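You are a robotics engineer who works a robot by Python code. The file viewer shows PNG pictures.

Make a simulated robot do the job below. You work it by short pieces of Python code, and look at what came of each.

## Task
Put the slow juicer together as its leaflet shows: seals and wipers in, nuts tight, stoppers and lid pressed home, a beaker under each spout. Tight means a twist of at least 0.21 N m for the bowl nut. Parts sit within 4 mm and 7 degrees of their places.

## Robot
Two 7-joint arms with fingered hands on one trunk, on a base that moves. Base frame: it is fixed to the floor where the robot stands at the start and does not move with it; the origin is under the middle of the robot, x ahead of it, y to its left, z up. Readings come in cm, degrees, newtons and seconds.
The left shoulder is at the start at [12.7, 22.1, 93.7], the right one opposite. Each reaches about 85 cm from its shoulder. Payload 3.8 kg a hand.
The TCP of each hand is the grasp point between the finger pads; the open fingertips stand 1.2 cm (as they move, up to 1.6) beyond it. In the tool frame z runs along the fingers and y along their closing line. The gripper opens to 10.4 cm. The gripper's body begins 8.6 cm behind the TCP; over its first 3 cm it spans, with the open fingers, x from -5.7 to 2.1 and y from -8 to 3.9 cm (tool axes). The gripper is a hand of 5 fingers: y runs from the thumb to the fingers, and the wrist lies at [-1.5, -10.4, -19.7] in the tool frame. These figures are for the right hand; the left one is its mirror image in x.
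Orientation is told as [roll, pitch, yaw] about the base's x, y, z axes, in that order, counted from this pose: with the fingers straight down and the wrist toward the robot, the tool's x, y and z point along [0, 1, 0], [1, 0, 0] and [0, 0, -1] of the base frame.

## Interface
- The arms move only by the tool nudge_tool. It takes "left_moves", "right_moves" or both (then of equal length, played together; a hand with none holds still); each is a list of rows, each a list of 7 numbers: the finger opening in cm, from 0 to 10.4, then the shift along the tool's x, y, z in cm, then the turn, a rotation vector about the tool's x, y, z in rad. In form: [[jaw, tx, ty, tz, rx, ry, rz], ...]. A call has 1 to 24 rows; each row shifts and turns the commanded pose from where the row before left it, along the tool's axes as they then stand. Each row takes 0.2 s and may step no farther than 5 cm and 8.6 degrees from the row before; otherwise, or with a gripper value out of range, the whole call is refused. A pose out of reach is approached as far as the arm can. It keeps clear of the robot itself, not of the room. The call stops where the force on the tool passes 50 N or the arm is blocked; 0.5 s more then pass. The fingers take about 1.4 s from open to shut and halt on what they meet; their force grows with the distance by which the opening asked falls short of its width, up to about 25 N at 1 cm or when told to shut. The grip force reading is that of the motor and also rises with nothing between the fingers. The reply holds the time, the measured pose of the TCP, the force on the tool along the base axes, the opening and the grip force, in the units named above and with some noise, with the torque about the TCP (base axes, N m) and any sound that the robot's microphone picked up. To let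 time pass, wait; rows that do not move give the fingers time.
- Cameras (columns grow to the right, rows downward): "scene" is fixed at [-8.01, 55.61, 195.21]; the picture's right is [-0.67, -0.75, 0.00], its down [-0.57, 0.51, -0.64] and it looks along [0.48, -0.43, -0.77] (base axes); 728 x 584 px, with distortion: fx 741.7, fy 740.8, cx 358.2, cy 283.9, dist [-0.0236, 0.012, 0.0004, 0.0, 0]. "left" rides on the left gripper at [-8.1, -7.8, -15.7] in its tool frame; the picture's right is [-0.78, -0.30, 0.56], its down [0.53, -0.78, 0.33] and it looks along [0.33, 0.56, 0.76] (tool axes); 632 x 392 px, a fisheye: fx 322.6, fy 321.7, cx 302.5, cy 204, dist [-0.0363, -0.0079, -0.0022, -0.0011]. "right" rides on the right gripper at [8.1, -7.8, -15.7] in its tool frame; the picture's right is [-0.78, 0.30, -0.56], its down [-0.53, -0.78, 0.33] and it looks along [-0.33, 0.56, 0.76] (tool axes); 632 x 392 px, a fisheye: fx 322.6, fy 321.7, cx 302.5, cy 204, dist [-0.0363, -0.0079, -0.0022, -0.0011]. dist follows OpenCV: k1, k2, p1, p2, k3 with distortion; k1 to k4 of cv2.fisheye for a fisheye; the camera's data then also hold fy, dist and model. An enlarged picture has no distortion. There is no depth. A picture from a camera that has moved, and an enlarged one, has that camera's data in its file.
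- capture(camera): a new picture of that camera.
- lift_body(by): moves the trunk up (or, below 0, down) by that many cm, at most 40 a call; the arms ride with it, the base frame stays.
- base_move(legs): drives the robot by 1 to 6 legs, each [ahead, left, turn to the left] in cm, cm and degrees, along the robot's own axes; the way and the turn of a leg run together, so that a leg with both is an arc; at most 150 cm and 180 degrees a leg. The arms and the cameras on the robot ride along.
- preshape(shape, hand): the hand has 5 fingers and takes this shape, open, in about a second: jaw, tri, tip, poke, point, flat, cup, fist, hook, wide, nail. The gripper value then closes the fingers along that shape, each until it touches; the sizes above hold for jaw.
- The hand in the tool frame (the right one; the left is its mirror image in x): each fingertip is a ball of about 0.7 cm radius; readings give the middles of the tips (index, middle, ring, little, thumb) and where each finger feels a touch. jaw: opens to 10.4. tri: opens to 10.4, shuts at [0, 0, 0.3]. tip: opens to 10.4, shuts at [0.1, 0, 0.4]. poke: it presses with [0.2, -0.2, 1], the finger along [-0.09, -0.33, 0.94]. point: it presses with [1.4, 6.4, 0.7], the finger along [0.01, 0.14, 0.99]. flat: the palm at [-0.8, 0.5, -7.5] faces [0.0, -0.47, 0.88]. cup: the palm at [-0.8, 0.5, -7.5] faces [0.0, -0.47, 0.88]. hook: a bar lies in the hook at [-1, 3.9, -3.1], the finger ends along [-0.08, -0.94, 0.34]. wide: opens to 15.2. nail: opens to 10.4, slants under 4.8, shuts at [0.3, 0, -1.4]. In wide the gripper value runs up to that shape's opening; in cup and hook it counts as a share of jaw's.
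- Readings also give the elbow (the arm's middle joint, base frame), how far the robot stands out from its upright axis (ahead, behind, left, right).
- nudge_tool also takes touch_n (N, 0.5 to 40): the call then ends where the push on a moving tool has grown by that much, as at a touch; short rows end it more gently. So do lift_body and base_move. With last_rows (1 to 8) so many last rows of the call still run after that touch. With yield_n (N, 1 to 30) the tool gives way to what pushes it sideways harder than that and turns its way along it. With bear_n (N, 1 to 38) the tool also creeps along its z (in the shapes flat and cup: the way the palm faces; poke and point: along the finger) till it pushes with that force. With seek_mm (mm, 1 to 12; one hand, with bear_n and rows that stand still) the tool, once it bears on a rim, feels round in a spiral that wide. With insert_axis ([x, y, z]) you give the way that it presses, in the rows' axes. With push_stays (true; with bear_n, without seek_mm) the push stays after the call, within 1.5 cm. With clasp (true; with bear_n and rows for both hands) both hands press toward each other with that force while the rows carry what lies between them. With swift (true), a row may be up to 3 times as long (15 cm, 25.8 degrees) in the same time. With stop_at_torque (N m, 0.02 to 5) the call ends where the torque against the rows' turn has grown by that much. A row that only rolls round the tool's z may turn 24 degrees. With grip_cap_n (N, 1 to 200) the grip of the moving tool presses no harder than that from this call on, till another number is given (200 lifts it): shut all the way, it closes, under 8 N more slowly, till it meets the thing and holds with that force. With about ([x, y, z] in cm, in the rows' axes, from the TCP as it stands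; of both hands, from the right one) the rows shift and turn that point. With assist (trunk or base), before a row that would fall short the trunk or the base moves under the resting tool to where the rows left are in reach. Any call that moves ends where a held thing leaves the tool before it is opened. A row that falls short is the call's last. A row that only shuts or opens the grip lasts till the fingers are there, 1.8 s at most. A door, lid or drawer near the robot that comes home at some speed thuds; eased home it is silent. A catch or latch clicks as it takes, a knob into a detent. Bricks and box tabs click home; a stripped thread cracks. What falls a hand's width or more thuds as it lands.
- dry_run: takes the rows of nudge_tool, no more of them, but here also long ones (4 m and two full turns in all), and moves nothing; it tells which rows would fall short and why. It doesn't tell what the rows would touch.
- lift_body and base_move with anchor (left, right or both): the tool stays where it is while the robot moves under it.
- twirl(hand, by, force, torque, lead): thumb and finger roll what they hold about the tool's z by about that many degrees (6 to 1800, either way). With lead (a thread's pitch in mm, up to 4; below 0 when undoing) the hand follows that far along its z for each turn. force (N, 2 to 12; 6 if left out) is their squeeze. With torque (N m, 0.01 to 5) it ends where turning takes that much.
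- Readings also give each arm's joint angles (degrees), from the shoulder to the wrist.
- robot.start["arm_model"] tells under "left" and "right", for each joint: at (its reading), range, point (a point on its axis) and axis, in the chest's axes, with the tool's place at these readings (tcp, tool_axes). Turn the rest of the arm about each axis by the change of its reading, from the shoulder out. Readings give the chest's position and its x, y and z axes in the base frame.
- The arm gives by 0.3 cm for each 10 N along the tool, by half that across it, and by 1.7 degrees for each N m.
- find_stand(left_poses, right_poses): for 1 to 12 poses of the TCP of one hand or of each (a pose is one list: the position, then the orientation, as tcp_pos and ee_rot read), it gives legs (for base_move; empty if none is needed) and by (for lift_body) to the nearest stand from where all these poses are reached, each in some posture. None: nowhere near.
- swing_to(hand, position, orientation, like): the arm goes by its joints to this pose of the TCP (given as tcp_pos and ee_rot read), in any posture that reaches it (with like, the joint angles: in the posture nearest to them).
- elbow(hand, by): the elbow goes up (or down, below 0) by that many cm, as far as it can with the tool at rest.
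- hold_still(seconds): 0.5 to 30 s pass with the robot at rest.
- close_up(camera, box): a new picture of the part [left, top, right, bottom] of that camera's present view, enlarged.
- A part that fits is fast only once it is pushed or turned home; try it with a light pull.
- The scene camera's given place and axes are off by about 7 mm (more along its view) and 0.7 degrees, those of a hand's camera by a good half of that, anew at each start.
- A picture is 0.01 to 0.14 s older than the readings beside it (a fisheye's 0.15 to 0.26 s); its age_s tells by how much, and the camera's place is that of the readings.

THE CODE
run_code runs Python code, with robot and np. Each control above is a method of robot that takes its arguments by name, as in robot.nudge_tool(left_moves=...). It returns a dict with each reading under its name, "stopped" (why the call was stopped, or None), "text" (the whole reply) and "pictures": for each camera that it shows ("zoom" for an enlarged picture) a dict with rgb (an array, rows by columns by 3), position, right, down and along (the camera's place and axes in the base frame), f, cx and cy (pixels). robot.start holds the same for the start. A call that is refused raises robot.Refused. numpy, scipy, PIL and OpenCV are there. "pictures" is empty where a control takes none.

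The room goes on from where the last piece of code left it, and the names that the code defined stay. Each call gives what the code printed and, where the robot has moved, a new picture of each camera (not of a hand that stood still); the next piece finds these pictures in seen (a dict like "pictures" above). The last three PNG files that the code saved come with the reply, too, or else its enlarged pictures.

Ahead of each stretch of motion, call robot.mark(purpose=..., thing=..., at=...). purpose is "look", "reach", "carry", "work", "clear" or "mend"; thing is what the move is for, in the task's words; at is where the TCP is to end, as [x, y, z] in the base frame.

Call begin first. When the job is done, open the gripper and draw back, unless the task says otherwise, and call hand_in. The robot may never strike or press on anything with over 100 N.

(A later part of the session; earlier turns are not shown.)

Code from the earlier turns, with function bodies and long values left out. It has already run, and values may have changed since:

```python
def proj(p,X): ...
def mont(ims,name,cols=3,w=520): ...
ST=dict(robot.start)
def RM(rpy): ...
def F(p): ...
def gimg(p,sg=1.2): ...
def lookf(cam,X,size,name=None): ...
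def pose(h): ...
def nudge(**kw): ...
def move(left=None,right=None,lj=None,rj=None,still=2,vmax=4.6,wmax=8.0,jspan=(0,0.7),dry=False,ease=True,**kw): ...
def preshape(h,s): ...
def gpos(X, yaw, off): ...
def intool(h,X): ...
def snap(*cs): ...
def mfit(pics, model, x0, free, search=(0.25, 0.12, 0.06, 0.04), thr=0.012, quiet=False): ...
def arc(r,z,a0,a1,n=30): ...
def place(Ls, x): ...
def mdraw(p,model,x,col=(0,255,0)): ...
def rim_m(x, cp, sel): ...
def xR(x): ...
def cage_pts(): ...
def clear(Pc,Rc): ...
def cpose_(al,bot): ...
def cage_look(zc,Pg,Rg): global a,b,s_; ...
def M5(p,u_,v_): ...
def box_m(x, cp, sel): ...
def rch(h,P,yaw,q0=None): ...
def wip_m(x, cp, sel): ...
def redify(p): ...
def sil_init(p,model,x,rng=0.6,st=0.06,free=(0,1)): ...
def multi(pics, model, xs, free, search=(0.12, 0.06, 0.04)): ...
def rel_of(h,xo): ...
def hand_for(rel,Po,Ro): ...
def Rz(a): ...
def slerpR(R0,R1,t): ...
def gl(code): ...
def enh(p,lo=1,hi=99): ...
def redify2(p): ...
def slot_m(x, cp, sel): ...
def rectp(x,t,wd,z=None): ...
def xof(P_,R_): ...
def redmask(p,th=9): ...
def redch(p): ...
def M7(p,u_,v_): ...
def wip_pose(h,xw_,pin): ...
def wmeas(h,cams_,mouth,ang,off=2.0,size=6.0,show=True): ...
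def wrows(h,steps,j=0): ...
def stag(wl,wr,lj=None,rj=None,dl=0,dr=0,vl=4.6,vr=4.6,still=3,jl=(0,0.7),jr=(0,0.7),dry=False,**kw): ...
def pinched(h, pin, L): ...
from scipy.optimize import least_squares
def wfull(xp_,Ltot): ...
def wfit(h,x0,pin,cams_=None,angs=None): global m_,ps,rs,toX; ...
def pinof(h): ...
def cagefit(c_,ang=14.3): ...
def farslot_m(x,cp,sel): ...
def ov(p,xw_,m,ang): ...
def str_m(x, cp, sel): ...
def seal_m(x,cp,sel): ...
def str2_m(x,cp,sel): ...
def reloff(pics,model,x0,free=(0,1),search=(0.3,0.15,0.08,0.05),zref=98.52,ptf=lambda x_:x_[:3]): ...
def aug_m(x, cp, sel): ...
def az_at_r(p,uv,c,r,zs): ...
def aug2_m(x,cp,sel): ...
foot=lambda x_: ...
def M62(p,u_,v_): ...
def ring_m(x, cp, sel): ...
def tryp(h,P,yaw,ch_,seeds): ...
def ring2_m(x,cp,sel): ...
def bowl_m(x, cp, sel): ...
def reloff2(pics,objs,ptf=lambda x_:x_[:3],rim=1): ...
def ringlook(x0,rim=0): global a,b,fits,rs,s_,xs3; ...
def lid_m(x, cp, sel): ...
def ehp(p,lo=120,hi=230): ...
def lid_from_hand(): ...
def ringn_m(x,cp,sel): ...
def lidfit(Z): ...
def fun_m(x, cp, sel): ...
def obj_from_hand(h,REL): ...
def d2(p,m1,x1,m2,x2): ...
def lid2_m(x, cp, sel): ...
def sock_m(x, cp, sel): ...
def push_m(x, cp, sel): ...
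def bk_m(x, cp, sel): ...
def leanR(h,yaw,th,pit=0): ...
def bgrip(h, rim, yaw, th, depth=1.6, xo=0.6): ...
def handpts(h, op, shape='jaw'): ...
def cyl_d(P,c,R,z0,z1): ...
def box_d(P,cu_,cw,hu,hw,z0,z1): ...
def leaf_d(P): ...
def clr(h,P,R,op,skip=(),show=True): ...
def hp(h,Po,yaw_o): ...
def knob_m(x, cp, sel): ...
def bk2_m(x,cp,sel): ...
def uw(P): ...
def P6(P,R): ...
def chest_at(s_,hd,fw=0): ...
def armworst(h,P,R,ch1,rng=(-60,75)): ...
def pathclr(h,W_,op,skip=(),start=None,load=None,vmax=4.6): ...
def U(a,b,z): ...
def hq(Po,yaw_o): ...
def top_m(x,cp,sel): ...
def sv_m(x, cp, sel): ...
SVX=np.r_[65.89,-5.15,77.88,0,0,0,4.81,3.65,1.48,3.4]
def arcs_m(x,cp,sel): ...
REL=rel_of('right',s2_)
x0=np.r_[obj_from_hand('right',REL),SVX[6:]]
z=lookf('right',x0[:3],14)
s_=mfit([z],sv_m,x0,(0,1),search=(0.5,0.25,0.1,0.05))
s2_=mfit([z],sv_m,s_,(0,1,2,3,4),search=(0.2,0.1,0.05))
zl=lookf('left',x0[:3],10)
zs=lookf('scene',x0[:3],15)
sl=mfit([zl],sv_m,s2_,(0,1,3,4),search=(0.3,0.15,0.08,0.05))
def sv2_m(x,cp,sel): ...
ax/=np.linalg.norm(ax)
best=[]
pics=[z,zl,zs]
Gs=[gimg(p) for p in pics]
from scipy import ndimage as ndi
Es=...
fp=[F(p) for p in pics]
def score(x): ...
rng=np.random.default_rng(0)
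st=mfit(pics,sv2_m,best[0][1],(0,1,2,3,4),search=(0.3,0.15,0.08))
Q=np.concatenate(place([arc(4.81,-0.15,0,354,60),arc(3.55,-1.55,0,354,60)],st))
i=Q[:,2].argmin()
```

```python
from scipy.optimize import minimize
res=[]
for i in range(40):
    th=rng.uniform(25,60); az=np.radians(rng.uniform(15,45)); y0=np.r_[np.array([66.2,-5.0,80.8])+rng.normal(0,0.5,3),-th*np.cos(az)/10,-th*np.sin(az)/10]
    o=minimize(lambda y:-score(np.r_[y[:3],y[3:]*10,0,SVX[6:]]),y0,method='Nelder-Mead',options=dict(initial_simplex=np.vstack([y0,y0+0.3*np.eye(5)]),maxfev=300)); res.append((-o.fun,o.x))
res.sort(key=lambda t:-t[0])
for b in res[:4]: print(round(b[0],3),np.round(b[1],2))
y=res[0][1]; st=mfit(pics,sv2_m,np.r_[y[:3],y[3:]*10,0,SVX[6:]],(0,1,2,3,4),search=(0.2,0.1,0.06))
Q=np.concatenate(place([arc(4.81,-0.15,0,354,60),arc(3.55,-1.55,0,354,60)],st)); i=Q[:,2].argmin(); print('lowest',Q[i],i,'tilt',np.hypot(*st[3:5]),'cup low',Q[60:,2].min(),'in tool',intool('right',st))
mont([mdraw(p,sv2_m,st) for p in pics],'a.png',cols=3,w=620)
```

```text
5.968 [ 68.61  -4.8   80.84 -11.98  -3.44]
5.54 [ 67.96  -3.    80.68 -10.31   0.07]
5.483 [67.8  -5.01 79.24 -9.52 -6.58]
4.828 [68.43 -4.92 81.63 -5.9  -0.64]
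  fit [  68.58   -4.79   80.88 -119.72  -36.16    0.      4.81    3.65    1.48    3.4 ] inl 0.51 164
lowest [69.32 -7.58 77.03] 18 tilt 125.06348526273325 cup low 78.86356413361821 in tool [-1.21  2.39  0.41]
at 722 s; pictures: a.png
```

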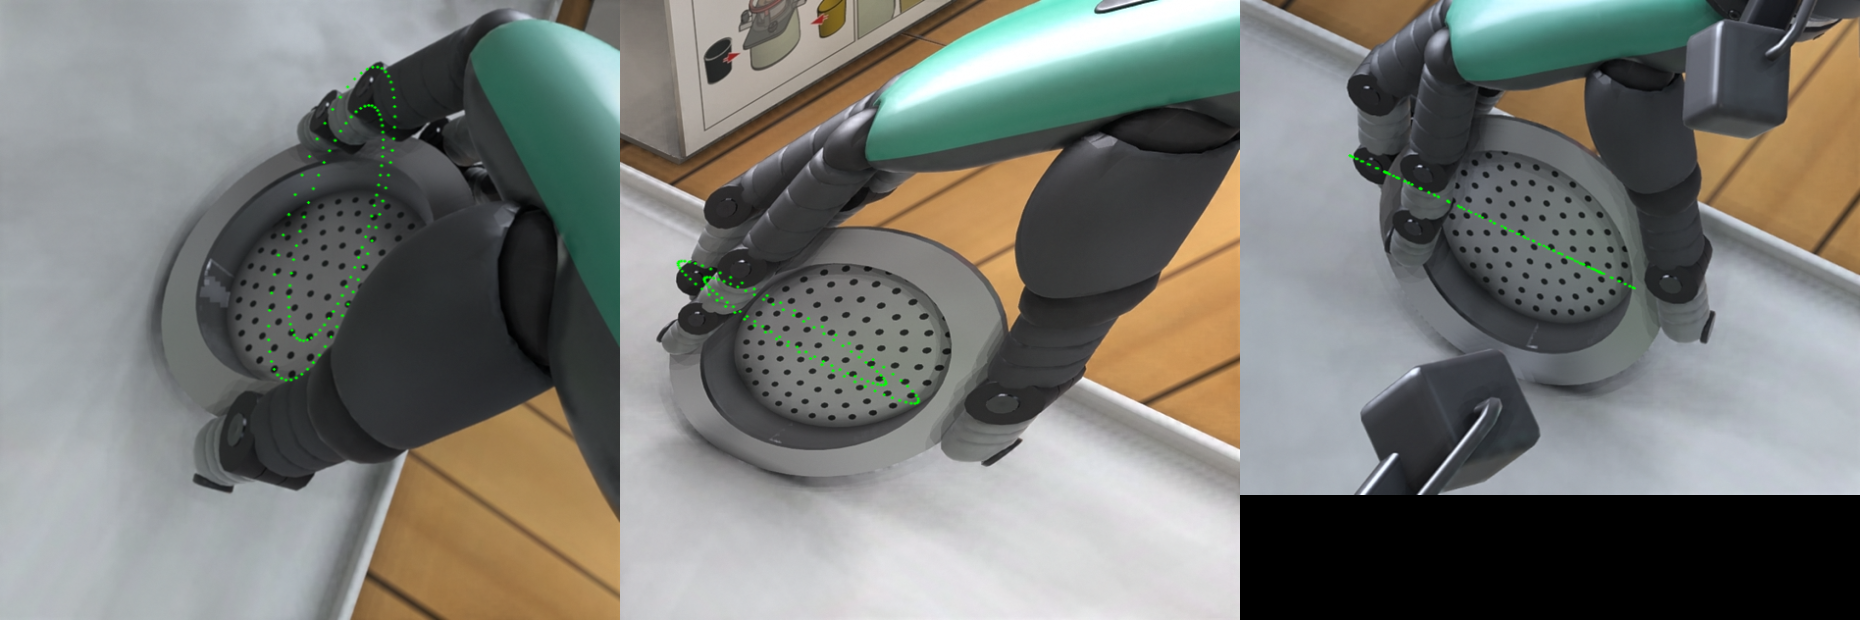

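```python
PTS=[([(162,330),(175,265),(215,200),(270,152),(440,150),(470,195),(180,395)],[(197,300),(215,230),(270,180),(350,157),(400,170),(430,205),(215,355),(260,380)],0),
([(670,365),(690,420),(750,462),(830,477),(900,465),(1005,320),(980,280),(930,243),(860,227),(810,230)],[(700,365),(720,410),(780,445),(830,450),(900,430),(948,370),(940,310),(900,277),(840,263),(790,272)],620),
([(1500,115),(1560,132),(1610,170),(1645,230),(1655,340),(1620,375),(1570,385),(1500,365),(1430,315),(1385,240)],[(1500,151),(1560,172),(1610,220),(1631,280),(1615,330),(1560,352),(1500,340),(1445,295)],1240)]
def resid(y):
    x=np.r_[y,0,SVX[6:]]; L=place([arc(4.81,0,0,359.5,720),arc(3.65,0,0,359.5,720)],x); out=[]
    for p,q,(o,i_,off) in zip(pics,fp,PTS):
        k=max(p['rgb'].shape[:2])/620; sc=q['f']/np.linalg.norm(y[:3]-q['position'])
        for C,pt in zip(L,(o,i_)):
            uv=proj(q,C); pp=(np.array(pt,float)-[off,0])*k; out+=list(np.linalg.norm(pp[:,None]-uv[None],axis=2).min(1)/sc)
    return np.array(out)
o=least_squares(resid,[66.3,-5,80.5,-40,-20],loss='soft_l1',f_scale=0.05,diff_step=1e-3); print(o.x,np.median(o.fun))
st=np.r_[o.x,0,SVX[6:]]
Q=np.concatenate(place([arc(4.81,-0.15,0,354,60),arc(3.55,-1.55,0,354,60)],st)); i=Q[:,2].argmin(); print('lowest',Q[i],i,'tilt',np.hypot(*st[3:5]),'flange low',Q[:60,2].min(),'cup low',Q[60:,2].min(),'in tool',intool('right',st))
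mont([mdraw(p,sv2_m,st) for p in pics],'a.png',cols=3,w=620)
```

```text
[ 67.65  -5.09  79.59 -40.41 -19.98] 0.48267290349319597
lowest [67.16 -3.76 75.99] 79 tilt 45.08121413708204 flange low 76.08263305806886 cup low 75.9855769815748 in tool [-1.27  1.42  1.7 ]
at 722 s; pictures: a.png
```

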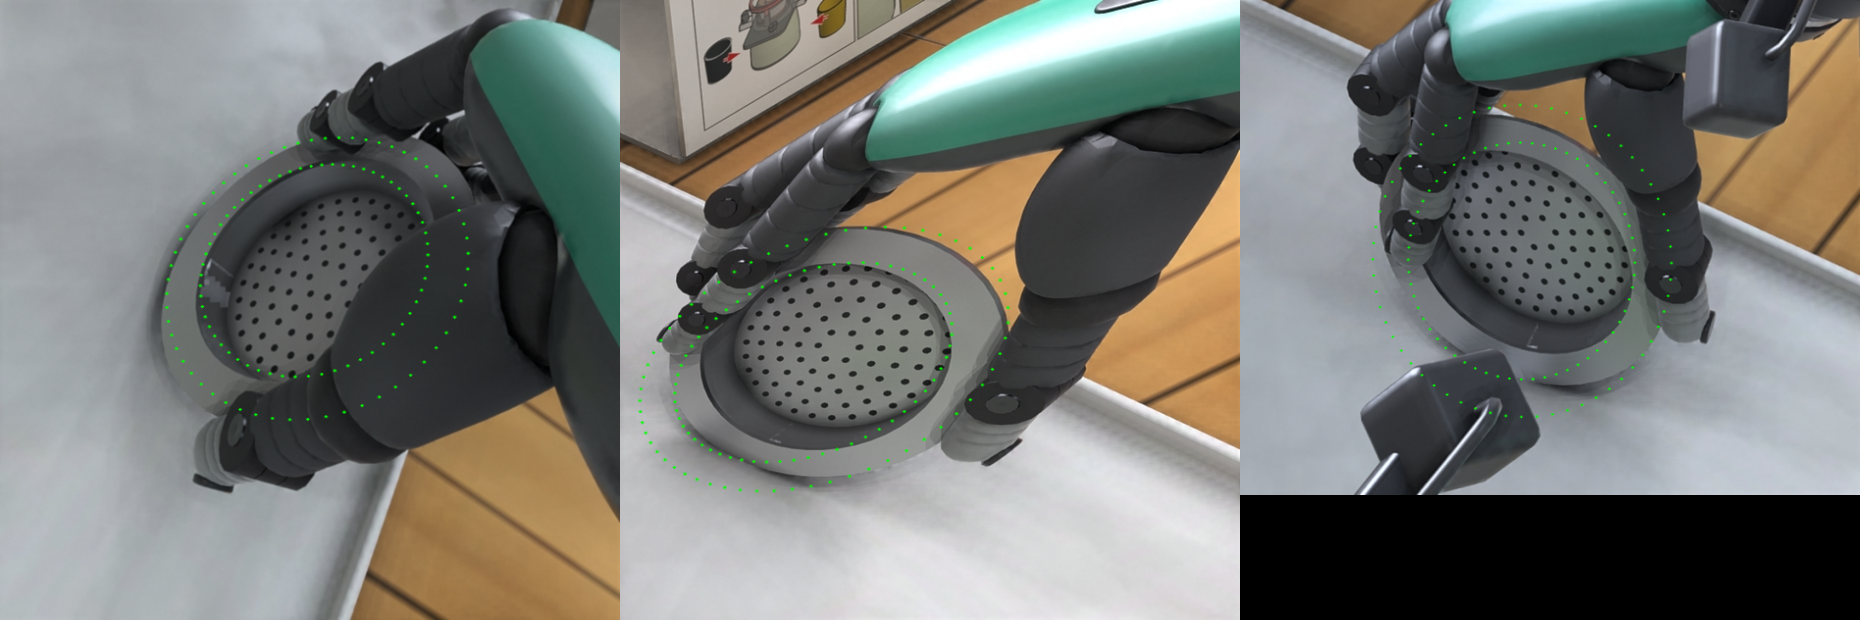

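```python
o=min((least_squares(resid,[66.2,-5,81.3,-t*0.87,-t*0.5],loss='soft_l1',f_scale=0.05,diff_step=1e-3) for t in (70,80,90)),key=lambda o:o.cost); print(o.x,np.median(o.fun))
st=np.r_[o.x,0,SVX[6:]]
Q=np.concatenate(place([arc(4.81,-0.15,0,354,60),arc(3.55,-1.55,0,354,60)],st)); i=Q[:,2].argmin(); print('lowest',Q[i],i,'tilt',np.hypot(*st[3:5]),'flange low',Q[:60,2].min(),'cup low',Q[60:,2].min(),'in tool',intool('right',st),'normal',xR(st)[:,2])
mont([mdraw(p,sv2_m,st) for p in pics],'a.png',cols=3,w=620)
```

```text
[ 66.43  -4.34  81.33 -70.95 -35.24] 0.16482658177314616
lowest [66.28 -3.58 76.58] 19 tilt 79.22064439549743 flange low 76.57980210159083 cup low 77.55463102871755 in tool [0.15 0.63 0.14] normal [-0.44  0.88  0.19]
at 722 s; pictures: a.png
```

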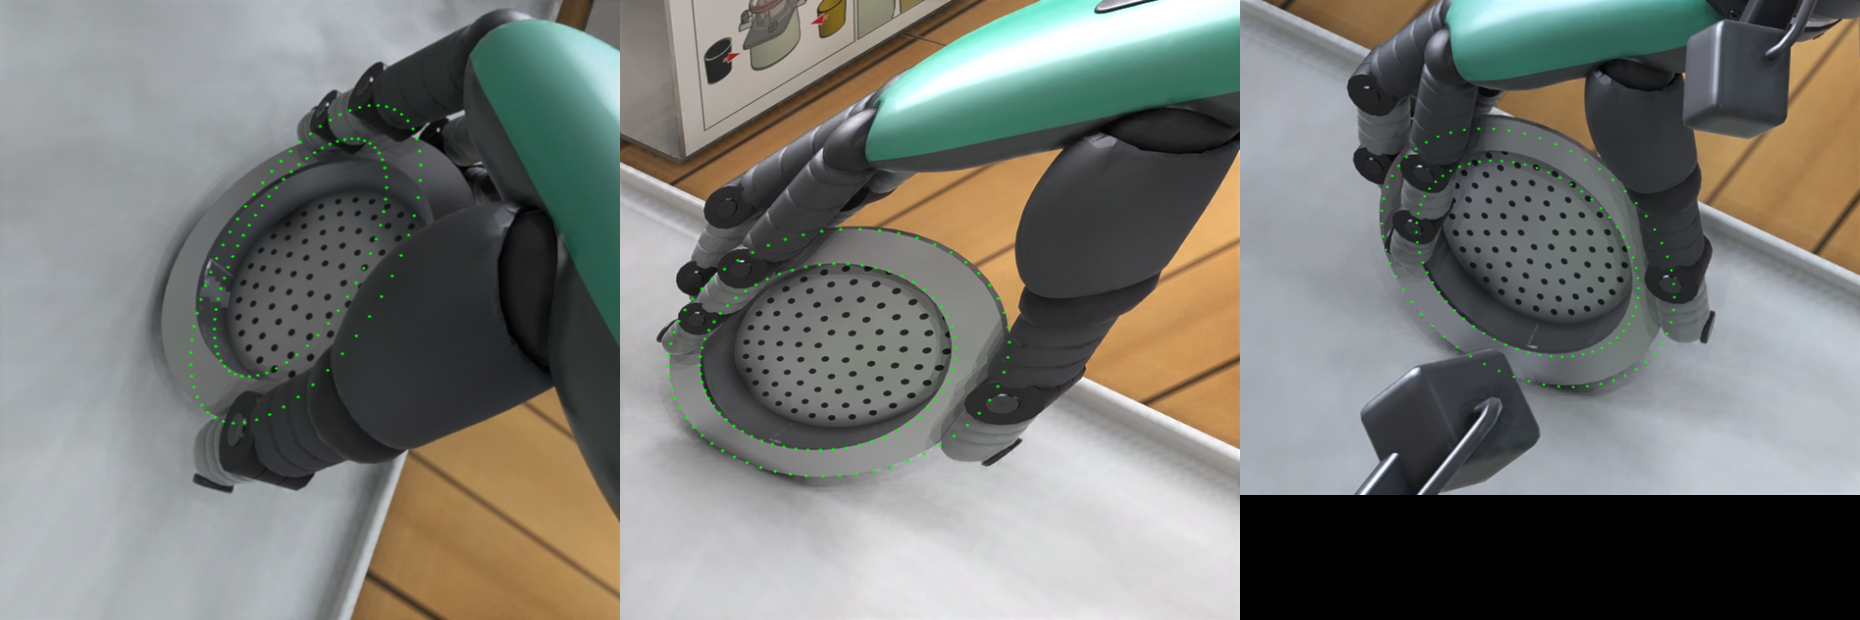

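```python
ps=snap(); X=[66.3,-4.6,81.3]
z=lookf('right',X,14); zl=lookf('left',X,10); zs=lookf('scene',X,15)
z2=lookf('right',X,14)
print(np.abs(z['rgb'].astype(float)-z2['rgb']).mean())
mont([z,zl,zs],'a.png',cols=3,w=620)
```

```text
10.239904629332907
at 725 s; pictures: a.png
```

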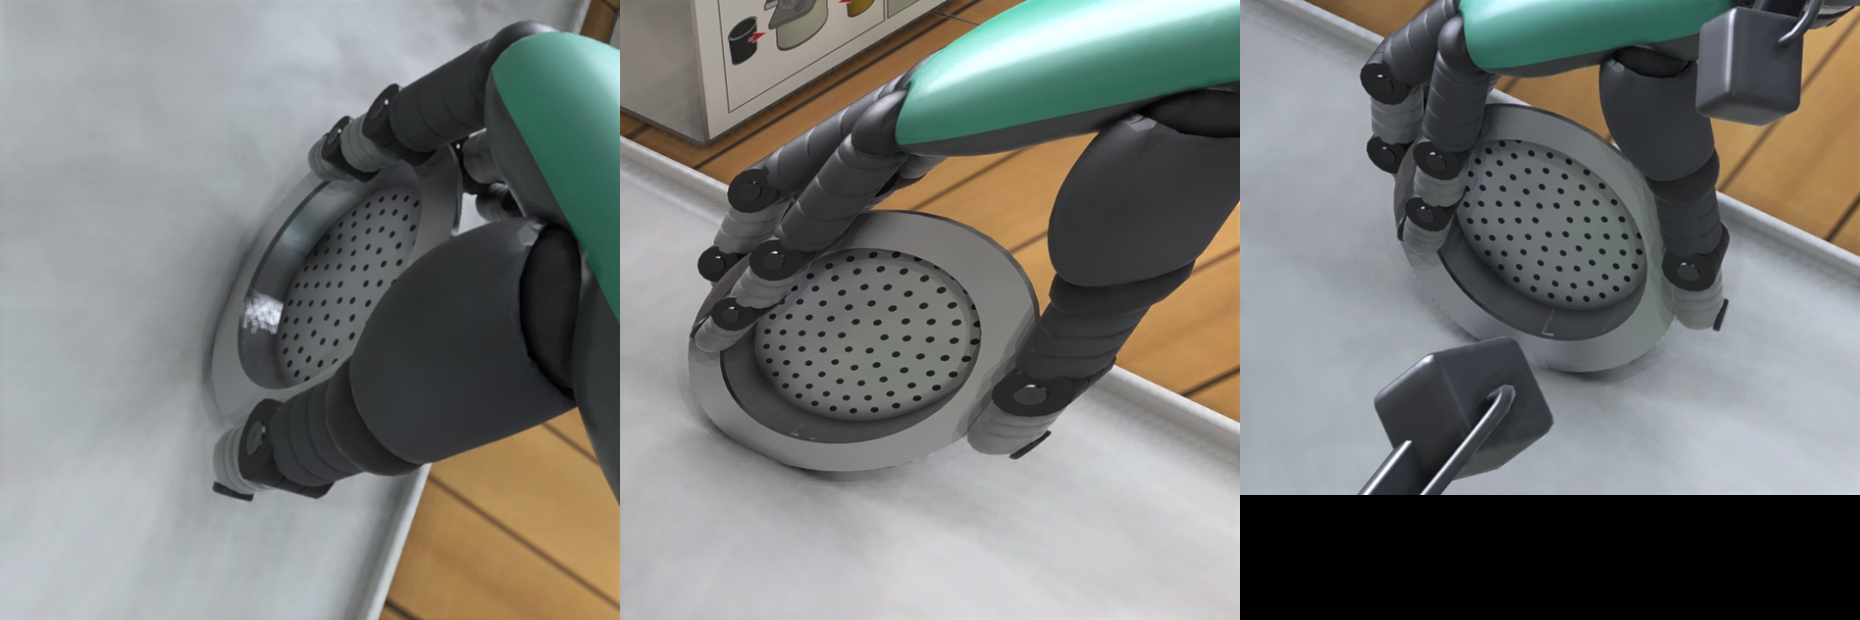

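```python
e=np.array([0.43,-0.90,0]); ez=np.array([0,0,1.0])
def cen(t):
    t=np.radians(t)
    return (4.81*np.cos(t)*e+4.81*np.sin(t)*ez) if t>np.radians(49) else (1.92*e+3.55*(np.cos(t)*e+np.sin(t)*ez)+1.5*(-np.sin(t)*e+np.cos(t)*ez))
robot.mark(purpose='mend',thing='sieve',at=[65.3,-3.2,78.2])
st1=[-0.3*e+[0,0,0.35],-1.2*e+[0,0,0.25],-1.8*e,-1.8*e,-0.9*e+[0,0,-0.3],[0,0,-0.3]]
ts=[80,72,63,54,45,36,27,19,12]
st2=[cen(b)-cen(a) for a,b in zip(ts[:-1],ts[1:])]
print(np.round(np.sum(st1+st2,0),2))
r=nudge(right_moves=wrows('right',st1+st2,8.6)+[[8.6,0,0,0,0,0,0]]*2,touch_n=6)
print(ST['right_fingertips'])
ps=snap(); X=pose('right')[0]
z=lookf('right',X,14); zl=lookf('left',X,10); zs=lookf('scene',X,15)
mont([z,zl,zs],'a.png',cols=3,w=620)
```

```text
[-0.75  1.58 -2.53]
t 727.6 stopped: stopped in row 4 (right hand): the held thing left the tool; the commanded pose is now the measured one
   | right_touch: [[0.15, 4.58, 1.03], [-0.79, 4.8, -0.13], -, -, -]
   | right joints allow a turn about the tool's z of: [120.0, -210.0]
   | stopped in row 4 (right hand): the held thing left the tool; the commanded pose is now the measured one
right P [64.07 -1.23 82.05] rpy [7.9, -0.2, 25.0] F [0.8, 0.2, 0.0] T [0.01, -0.02, 0.02] open 9.22 grip 6.7 {'right_touch': [[0.15, 4.58, 1.03], [-0.79, 4.8, -0.13], None, None, None]} q [ 81  79 -91 123  47 -48  64]
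[[0.56, 4.34, 0.76], [-1.11, 5.09, 0.37], [-2.7, 4.81, -0.06], [-4.19, 4.47, -1.35], [-0.02, -4.3, 0.46]]
at 729 s; pictures: scene, right, a.png
```

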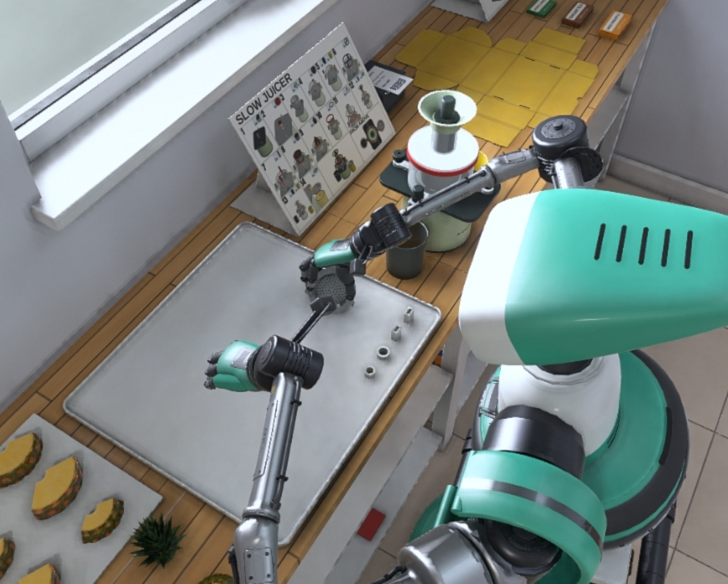

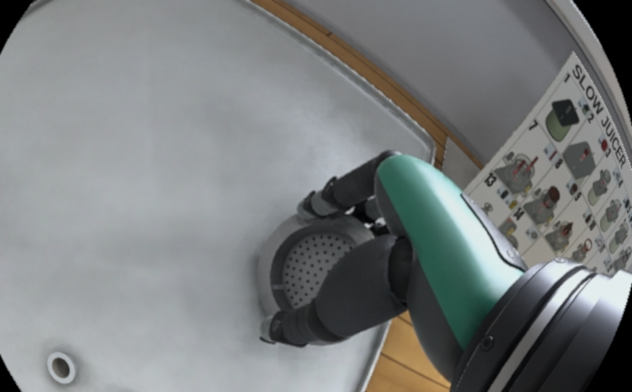

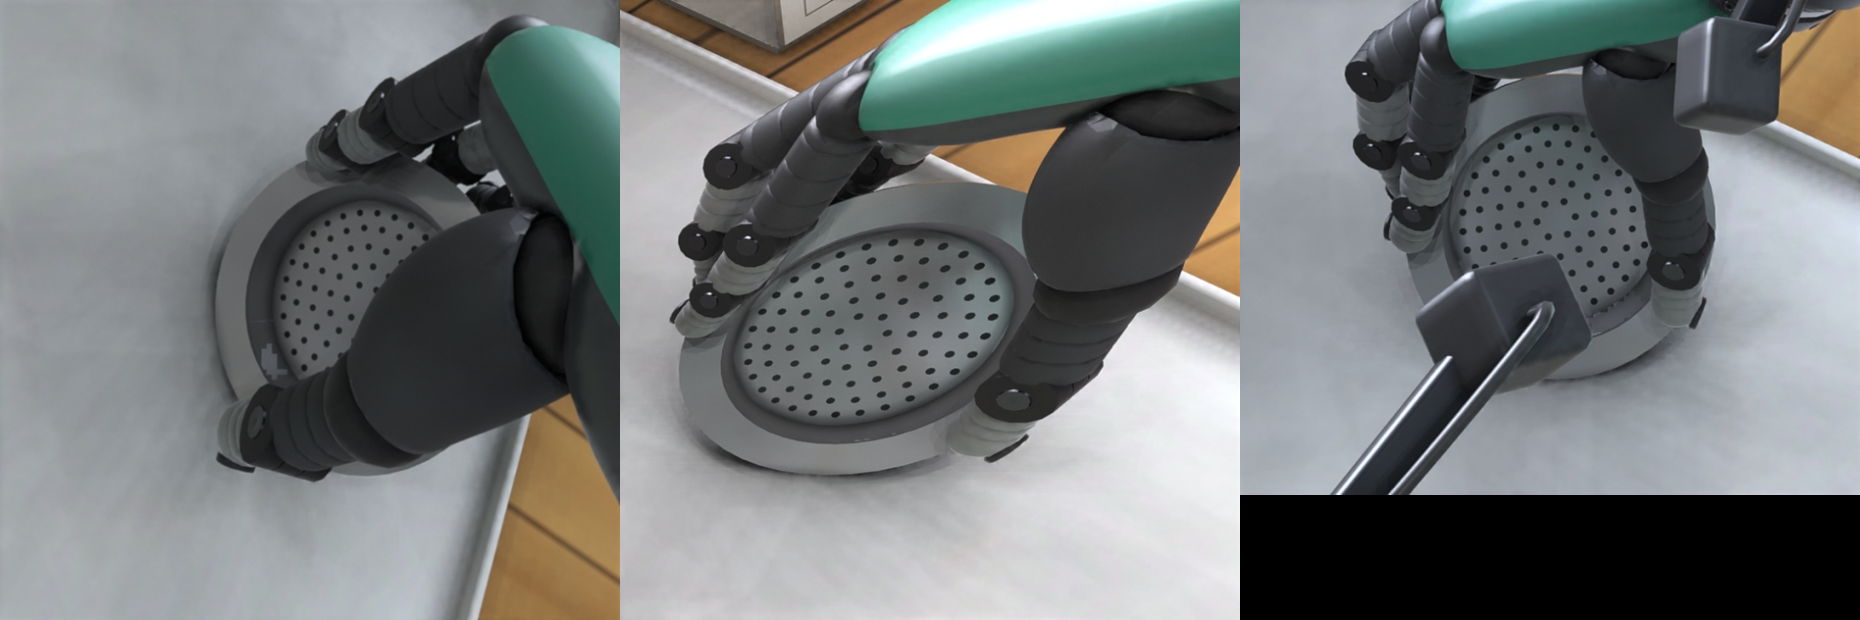

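```python
ps=snap(); X=pose('right')[0]
z2=lookf('right',X,14); zl2=lookf('left',X,10); zs2=lookf('scene',X,15)
pics=[z,zl,zs]; fp=[F(p) for p in pics]
PTS=[([(215,300),(228,235),(270,180),(235,395),(420,165),(470,200),(390,474)],[(245,300),(265,230),(320,187),(380,182),(430,205),(255,365)],0),
([(680,380),(700,432),(760,465),(840,474),(920,464),(830,205),(900,185),(960,181),(1020,190)],[(721,385),(745,425),(810,444),(890,437),(960,410),(760,290),(850,238),(930,224),(1000,240)],620),
([(1408,265),(1480,100),(1540,76),(1713,210),(1640,362),(1580,379)],[(1447,225),(1480,150),(1560,114),(1640,305),(1600,333)],1240)]
o=min((least_squares(resid,[64,-2.5,80.5,-t*np.cos(a),-t*np.sin(a)],loss='soft_l1',f_scale=0.05,diff_step=1e-3) for t in (45,60,75) for a in (0.1,0.5)),key=lambda o:o.cost); print(o.x,np.median(o.fun))
st=np.r_[o.x,0,SVX[6:]]
Q=np.concatenate(place([arc(4.81,-0.15,0,354,60),arc(3.55,-1.55,0,354,60)],st)); i=Q[:,2].argmin(); print('lowest',Q[i],i,'tilt',np.hypot(*st[3:5]),'flange low',Q[:60,2].min(),'cup low',Q[60:,2].min(),'in tool',intool('right',st),'normal',xR(st)[:,2])
mont([mdraw(p,sv2_m,st) for p in pics]+[mdraw(p,sv2_m,st) for p in (z2,zl2,zs2)],'a.png',cols=3,w=620)
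```

```text
[ 65.47  -2.48  80.52 -38.56 -22.37] 0.13994070159923733
lowest [64.76 -1.23 76.93] 80 tilt 44.576135480241945 flange low 77.0402135417266 cup low 76.9273046884942 in tool [-1.92  0.74  1.28] normal [-0.35  0.61  0.71]
at 732 s; pictures: a.png
```

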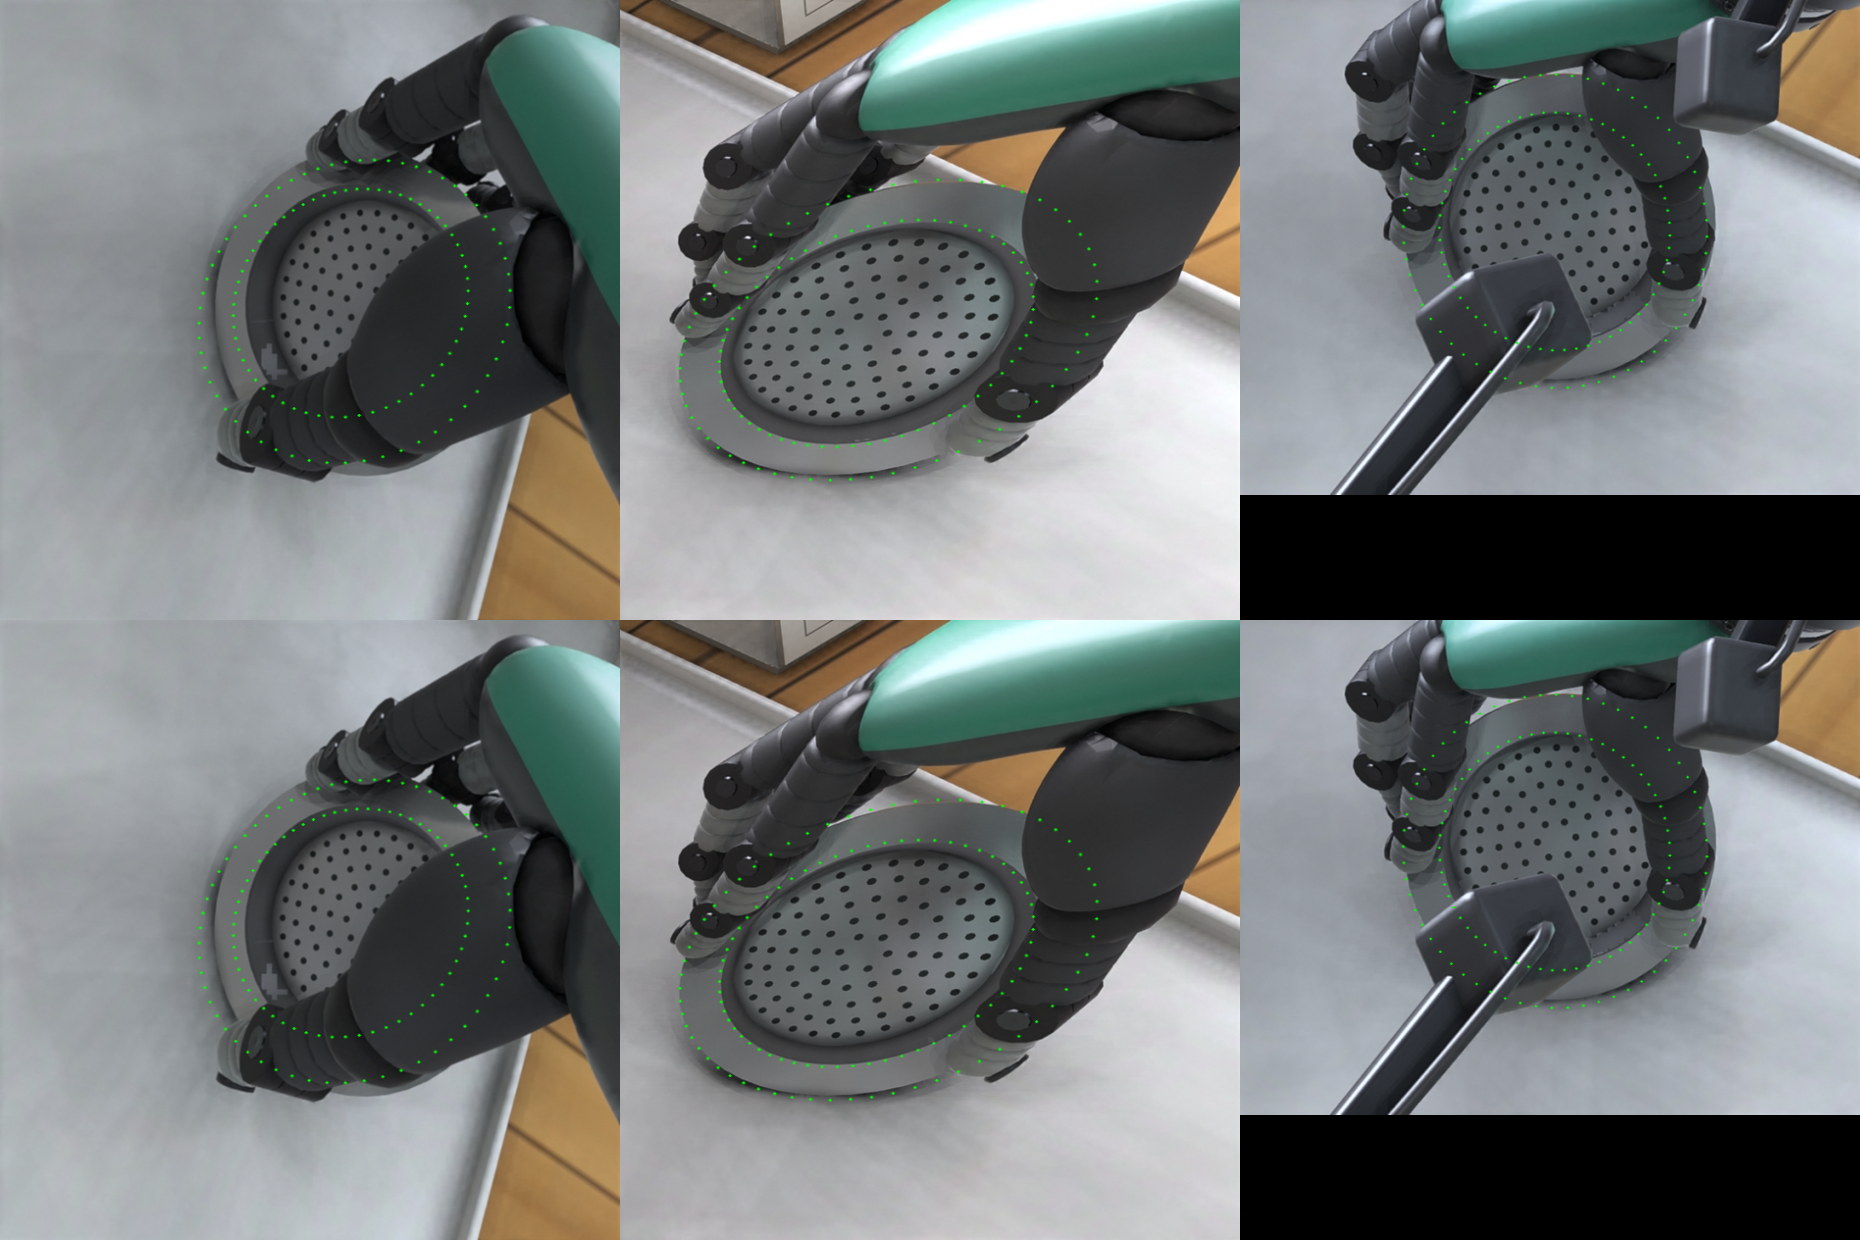

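```python
e=np.array([0.5,-0.87,0])
robot.mark(purpose='mend',thing='sieve',at=[64.9,-2.7,79.6])
r=nudge(right_moves=wrows('right',[0.25*e+[0,0,-0.4],0.4*e+[0,0,-0.5],0.4*e+[0,0,-0.55],0.35*e+[0,0,-0.55],0.25*e+[0,0,-0.45]],9.0),touch_n=5)
r=nudge(right_moves=[[13.5,0,0,0,0,0,0]]*3)
print(ST['right_fingertips'])
ps=snap(); X=[66.5,-4.3,78]
z=lookf('right',X,14); zl=lookf('left',X,10); zs=lookf('scene',X,15)
mont([z,zl,zs],'a.png',cols=3,w=620)
```

```text
t 733.4 stopped: None
   | right_touch: [[0.2, 4.28, 1.09], [-0.98, 4.83, 0.23], -, -, [-0.34, -4.19, 0.97]]
   | right joints allow a turn about the tool's z of: [130.0, -20.0]
right P [64.97 -2.51 79.74] rpy [7.7, -0.4, 25.1] F [1.4, 0.5, 4.0] T [0.04, -0.03, 0.0] open 9.35 grip 7.5 {'right_touch': [[0.2, 4.28, 1.09], [-0.98, 4.83, 0.23], None, None, [-0.34, -4.19, 0.97]]} q [ 79  80 -92 120  45 -44  64]
t 734.9 stopped: None
   | left_mean force: [0.12, 0.08, 0.12]
   | right_mean force: [0.25, -0.01, 0.77]
   | right joints allow a turn about the tool's z of: [130.0, -20.0]
right P [65.   -2.47 79.64] rpy [7.8, -0.1, 25.0] F [0.8, 0.4, 0.2] T [-0.01, 0.01, -0.02] open 13.52 grip 0.1 {} q [ 79  80 -92 120  45 -44  64]
[[0.59, 7.39, -0.69], [-1.14, 7.57, -0.6], [-2.81, 7.54, -1.09], [-4.36, 7.18, -3.01], [-0.03, -7.54, -0.69]]
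at 736 s; pictures: scene, right, a.png
```

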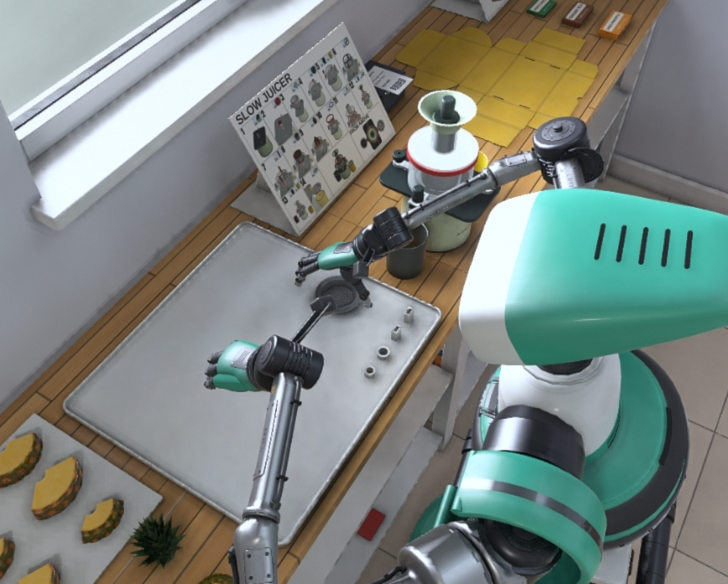

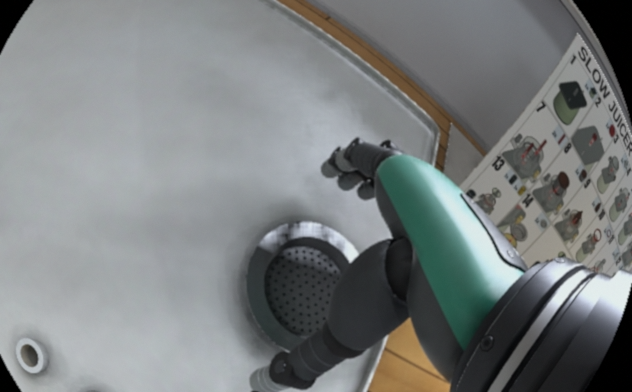

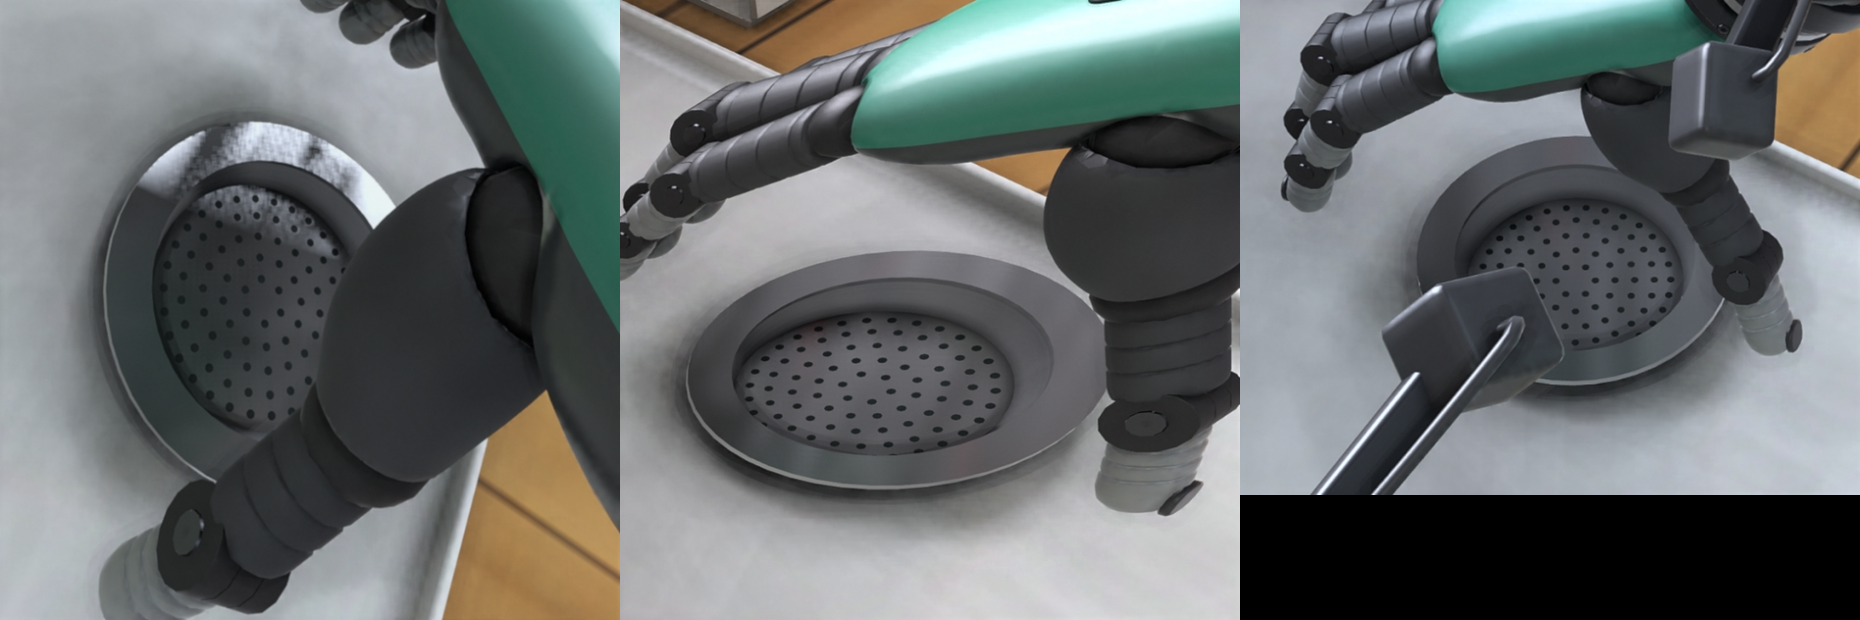

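```python
x0=np.r_[66.2,-4.6,77.88,0,0,0,SVX[6:]]
sl=mfit([zl],sv_m,x0,(0,1),search=(0.8,0.4,0.2,0.1,0.05)); ss=mfit([zs],sv_m,sl,(0,1),search=(0.4,0.2,0.1,0.05)); sr=mfit([z],sv_m,sl,(0,1),search=(0.4,0.2,0.1,0.05))
Rs=leanR('right',25,14); Ps=gpos(sr[:3],Rs,[0.05,0,-0.2]); print(Ps)
robot.mark(purpose='mend',thing='sieve',at=list(map(float,Ps)))
r=move(right=[(Ps+[0,0,2.6],Rs)],still=0,vmax=1.2,wmax=3)
r=preshape('right','tip')
ps=snap(); z=lookf('right',sr[:3],14); zl=lookf('left',sr[:3]+[0,0,1],10); zs=lookf('scene',sr[:3]+[0,0,1],15)
sr=mfit([z],sv_m,sr,(0,1),search=(0.4,0.2,0.1,0.05)); sr2=mfit([z],sv_m,sr,(0,1,2),search=(0.1,0.05)); print(intool('right',sr))
mont([mdraw(z,sv_m,sr),zl,zs],'a.png',cols=3,w=620)
```

```text
fit [65.68 -4.49 77.88  0.    0.    0.    4.81  3.65  1.48  3.4 ] inl 0.60 166
  fit [65.78 -4.64 77.88  0.    0.    0.    4.81  3.65  1.48  3.4 ] inl 0.77 131
  fit [65.78 -4.49 77.88  0.    0.    0.    4.81  3.65  1.48  3.4 ] inl 0.85 92
[65.78 -4.49 77.67]
t 737.4 stopped: None
   | right joints allow a turn about the tool's z of: [140.0, -10.0]
right P [65.75 -4.66 80.35] rpy [13.6, -0.3, 25.1] F [-0.1, 0.6, -0.4] T [0.0, -0.02, -0.01] open 13.51 grip 0.1 {} q [ 78  85 -91 118  56 -35  55]
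t 738.4 stopped: None
9.13 [[-0.08, 5.78, 0.17], [-0.88, -0.29, -4.24], [-2.57, -0.68, -5.03], [-3.67, -0.85, -5.67], [0.06, -5.94, 0.12]]
  fit [65.69 -4.57 77.88  0.    0.    0.    4.81  3.65  1.48  3.4 ] inl 0.79 107
  fit [65.66 -4.59 77.96  0.    0.    0.    4.81  3.65  1.48  3.4 ] inl 0.76 104
[-0.51 -0.01  2.41]
at 739 s; pictures: scene, right, a.png
```

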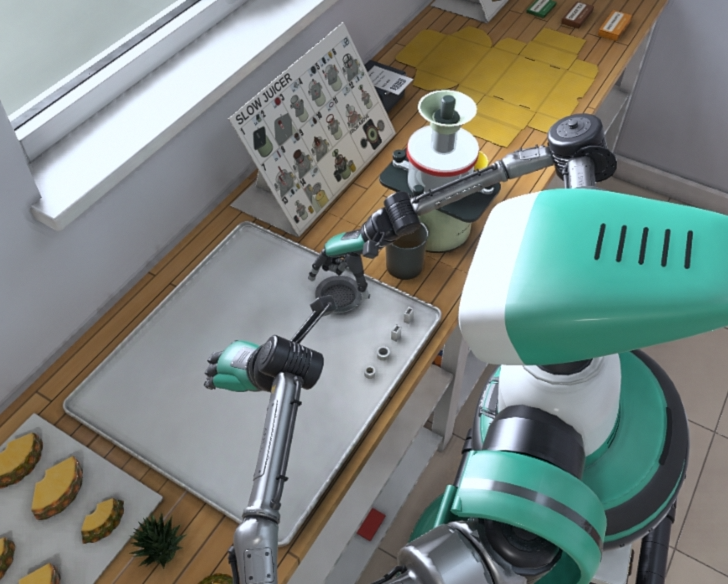

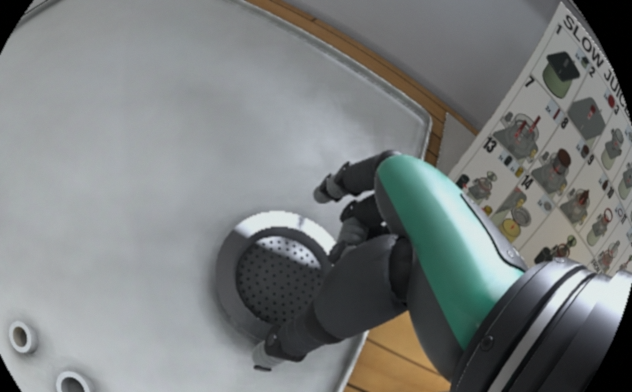

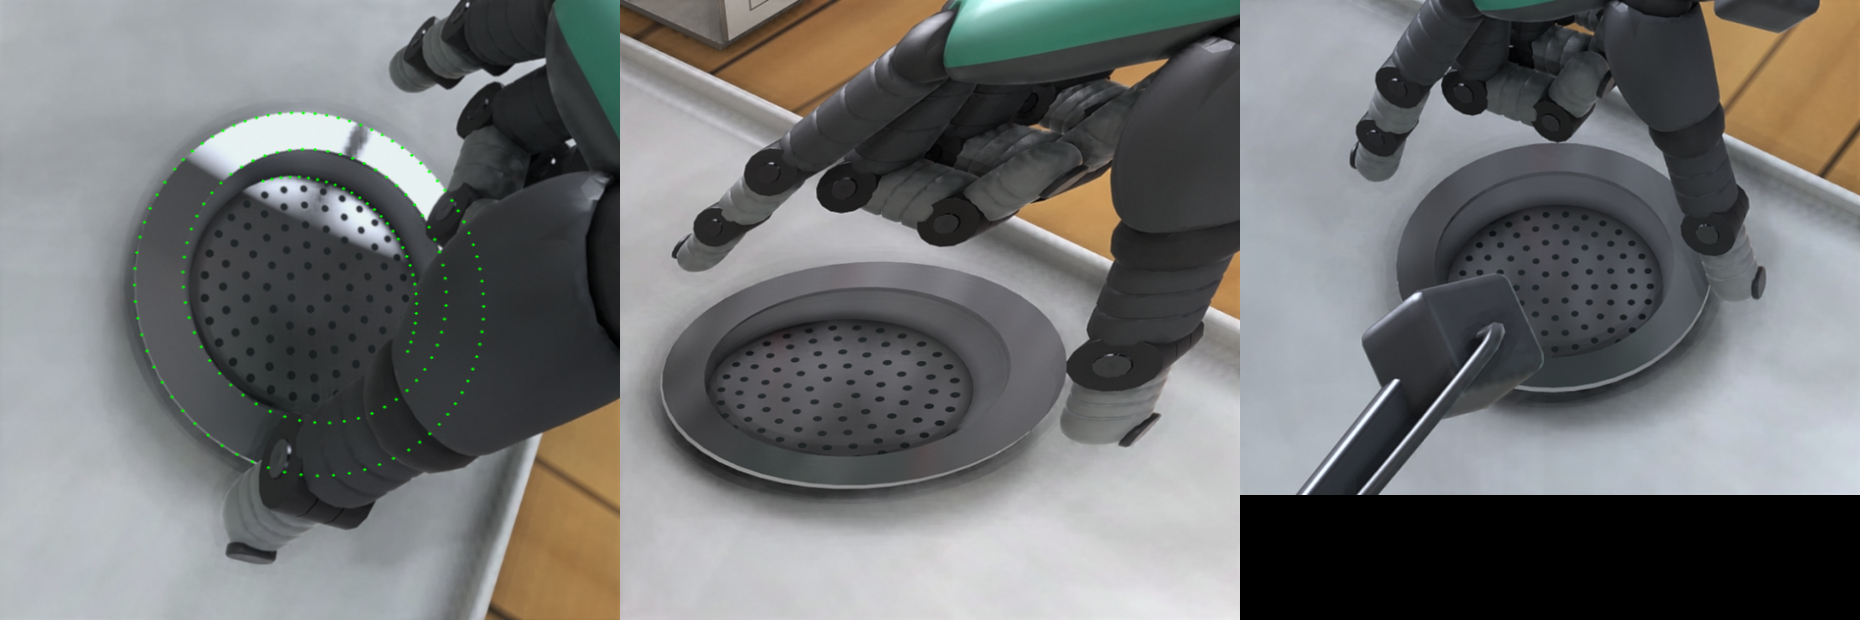

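```python
P_,R_=pose('right'); d=R_@(intool('right',sr)-np.array([0.0,-0.08,-0.25])); print(d)
r=nudge(right_moves=wrows('right',[[d[0],d[1],-0.7],[0,0,-0.6],[0,0,-0.45],[0,0,-0.35],[0,0,-0.3],[0,0,d[2]+2.4]],10.4)+[[10.4,0,0,0,0,0,0]]*3,touch_n=2.5)
print(ST['right_fingertips'])
ps=snap(); z=lookf('right',sr[:3],14); zl=lookf('left',sr[:3]+[0,0,1],10); zs=lookf('scene',sr[:3]+[0,0,1],15)
sr=mfit([z],sv_m,sr,(0,1),search=(0.4,0.2,0.1,0.05)); sr2=mfit([z],sv_m,sr,(0,1,2),search=(0.1,0.05)); print(intool('right',sr),intool('right',sr2))
mont([mdraw(z,sv_m,sr),zl,zs],'a.png',cols=3,w=620)
```

```text
[ 0.02  0.16 -2.7 ]
t 743.5 stopped: None
   | left_mean force: [-0.2, -0.15, 0.0]
   | right_mean force: [0.22, 0.2, -0.22]
   | right joints allow a turn about the tool's z of: [140.0, -10.0]
right P [65.67 -4.38 77.63] rpy [13.7, -0.2, 25.0] F [-0.3, 0.1, 0.6] T [0.0, 0.01, 0.01] open 9.5 grip 0.1 {} q [ 75  82 -92 115  51 -32  59]
[[-0.08, 5.78, 0.17], [-0.87, -0.39, -4.71], [-2.45, -0.72, -5.49], [-3.69, -0.83, -6.24], [0.03, -5.96, 0.2]]
  fit [65.66 -4.54 77.88  0.    0.    0.    4.81  3.65  1.48  3.4 ] inl 0.82 100
  fit [65.63 -4.56 77.97  0.    0.    0.    4.81  3.65  1.48  3.4 ] inl 0.83 98
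[-0.08 -0.08 -0.28] [-0.06 -0.12 -0.36]
at 745 s; pictures: scene, right, a.png
```

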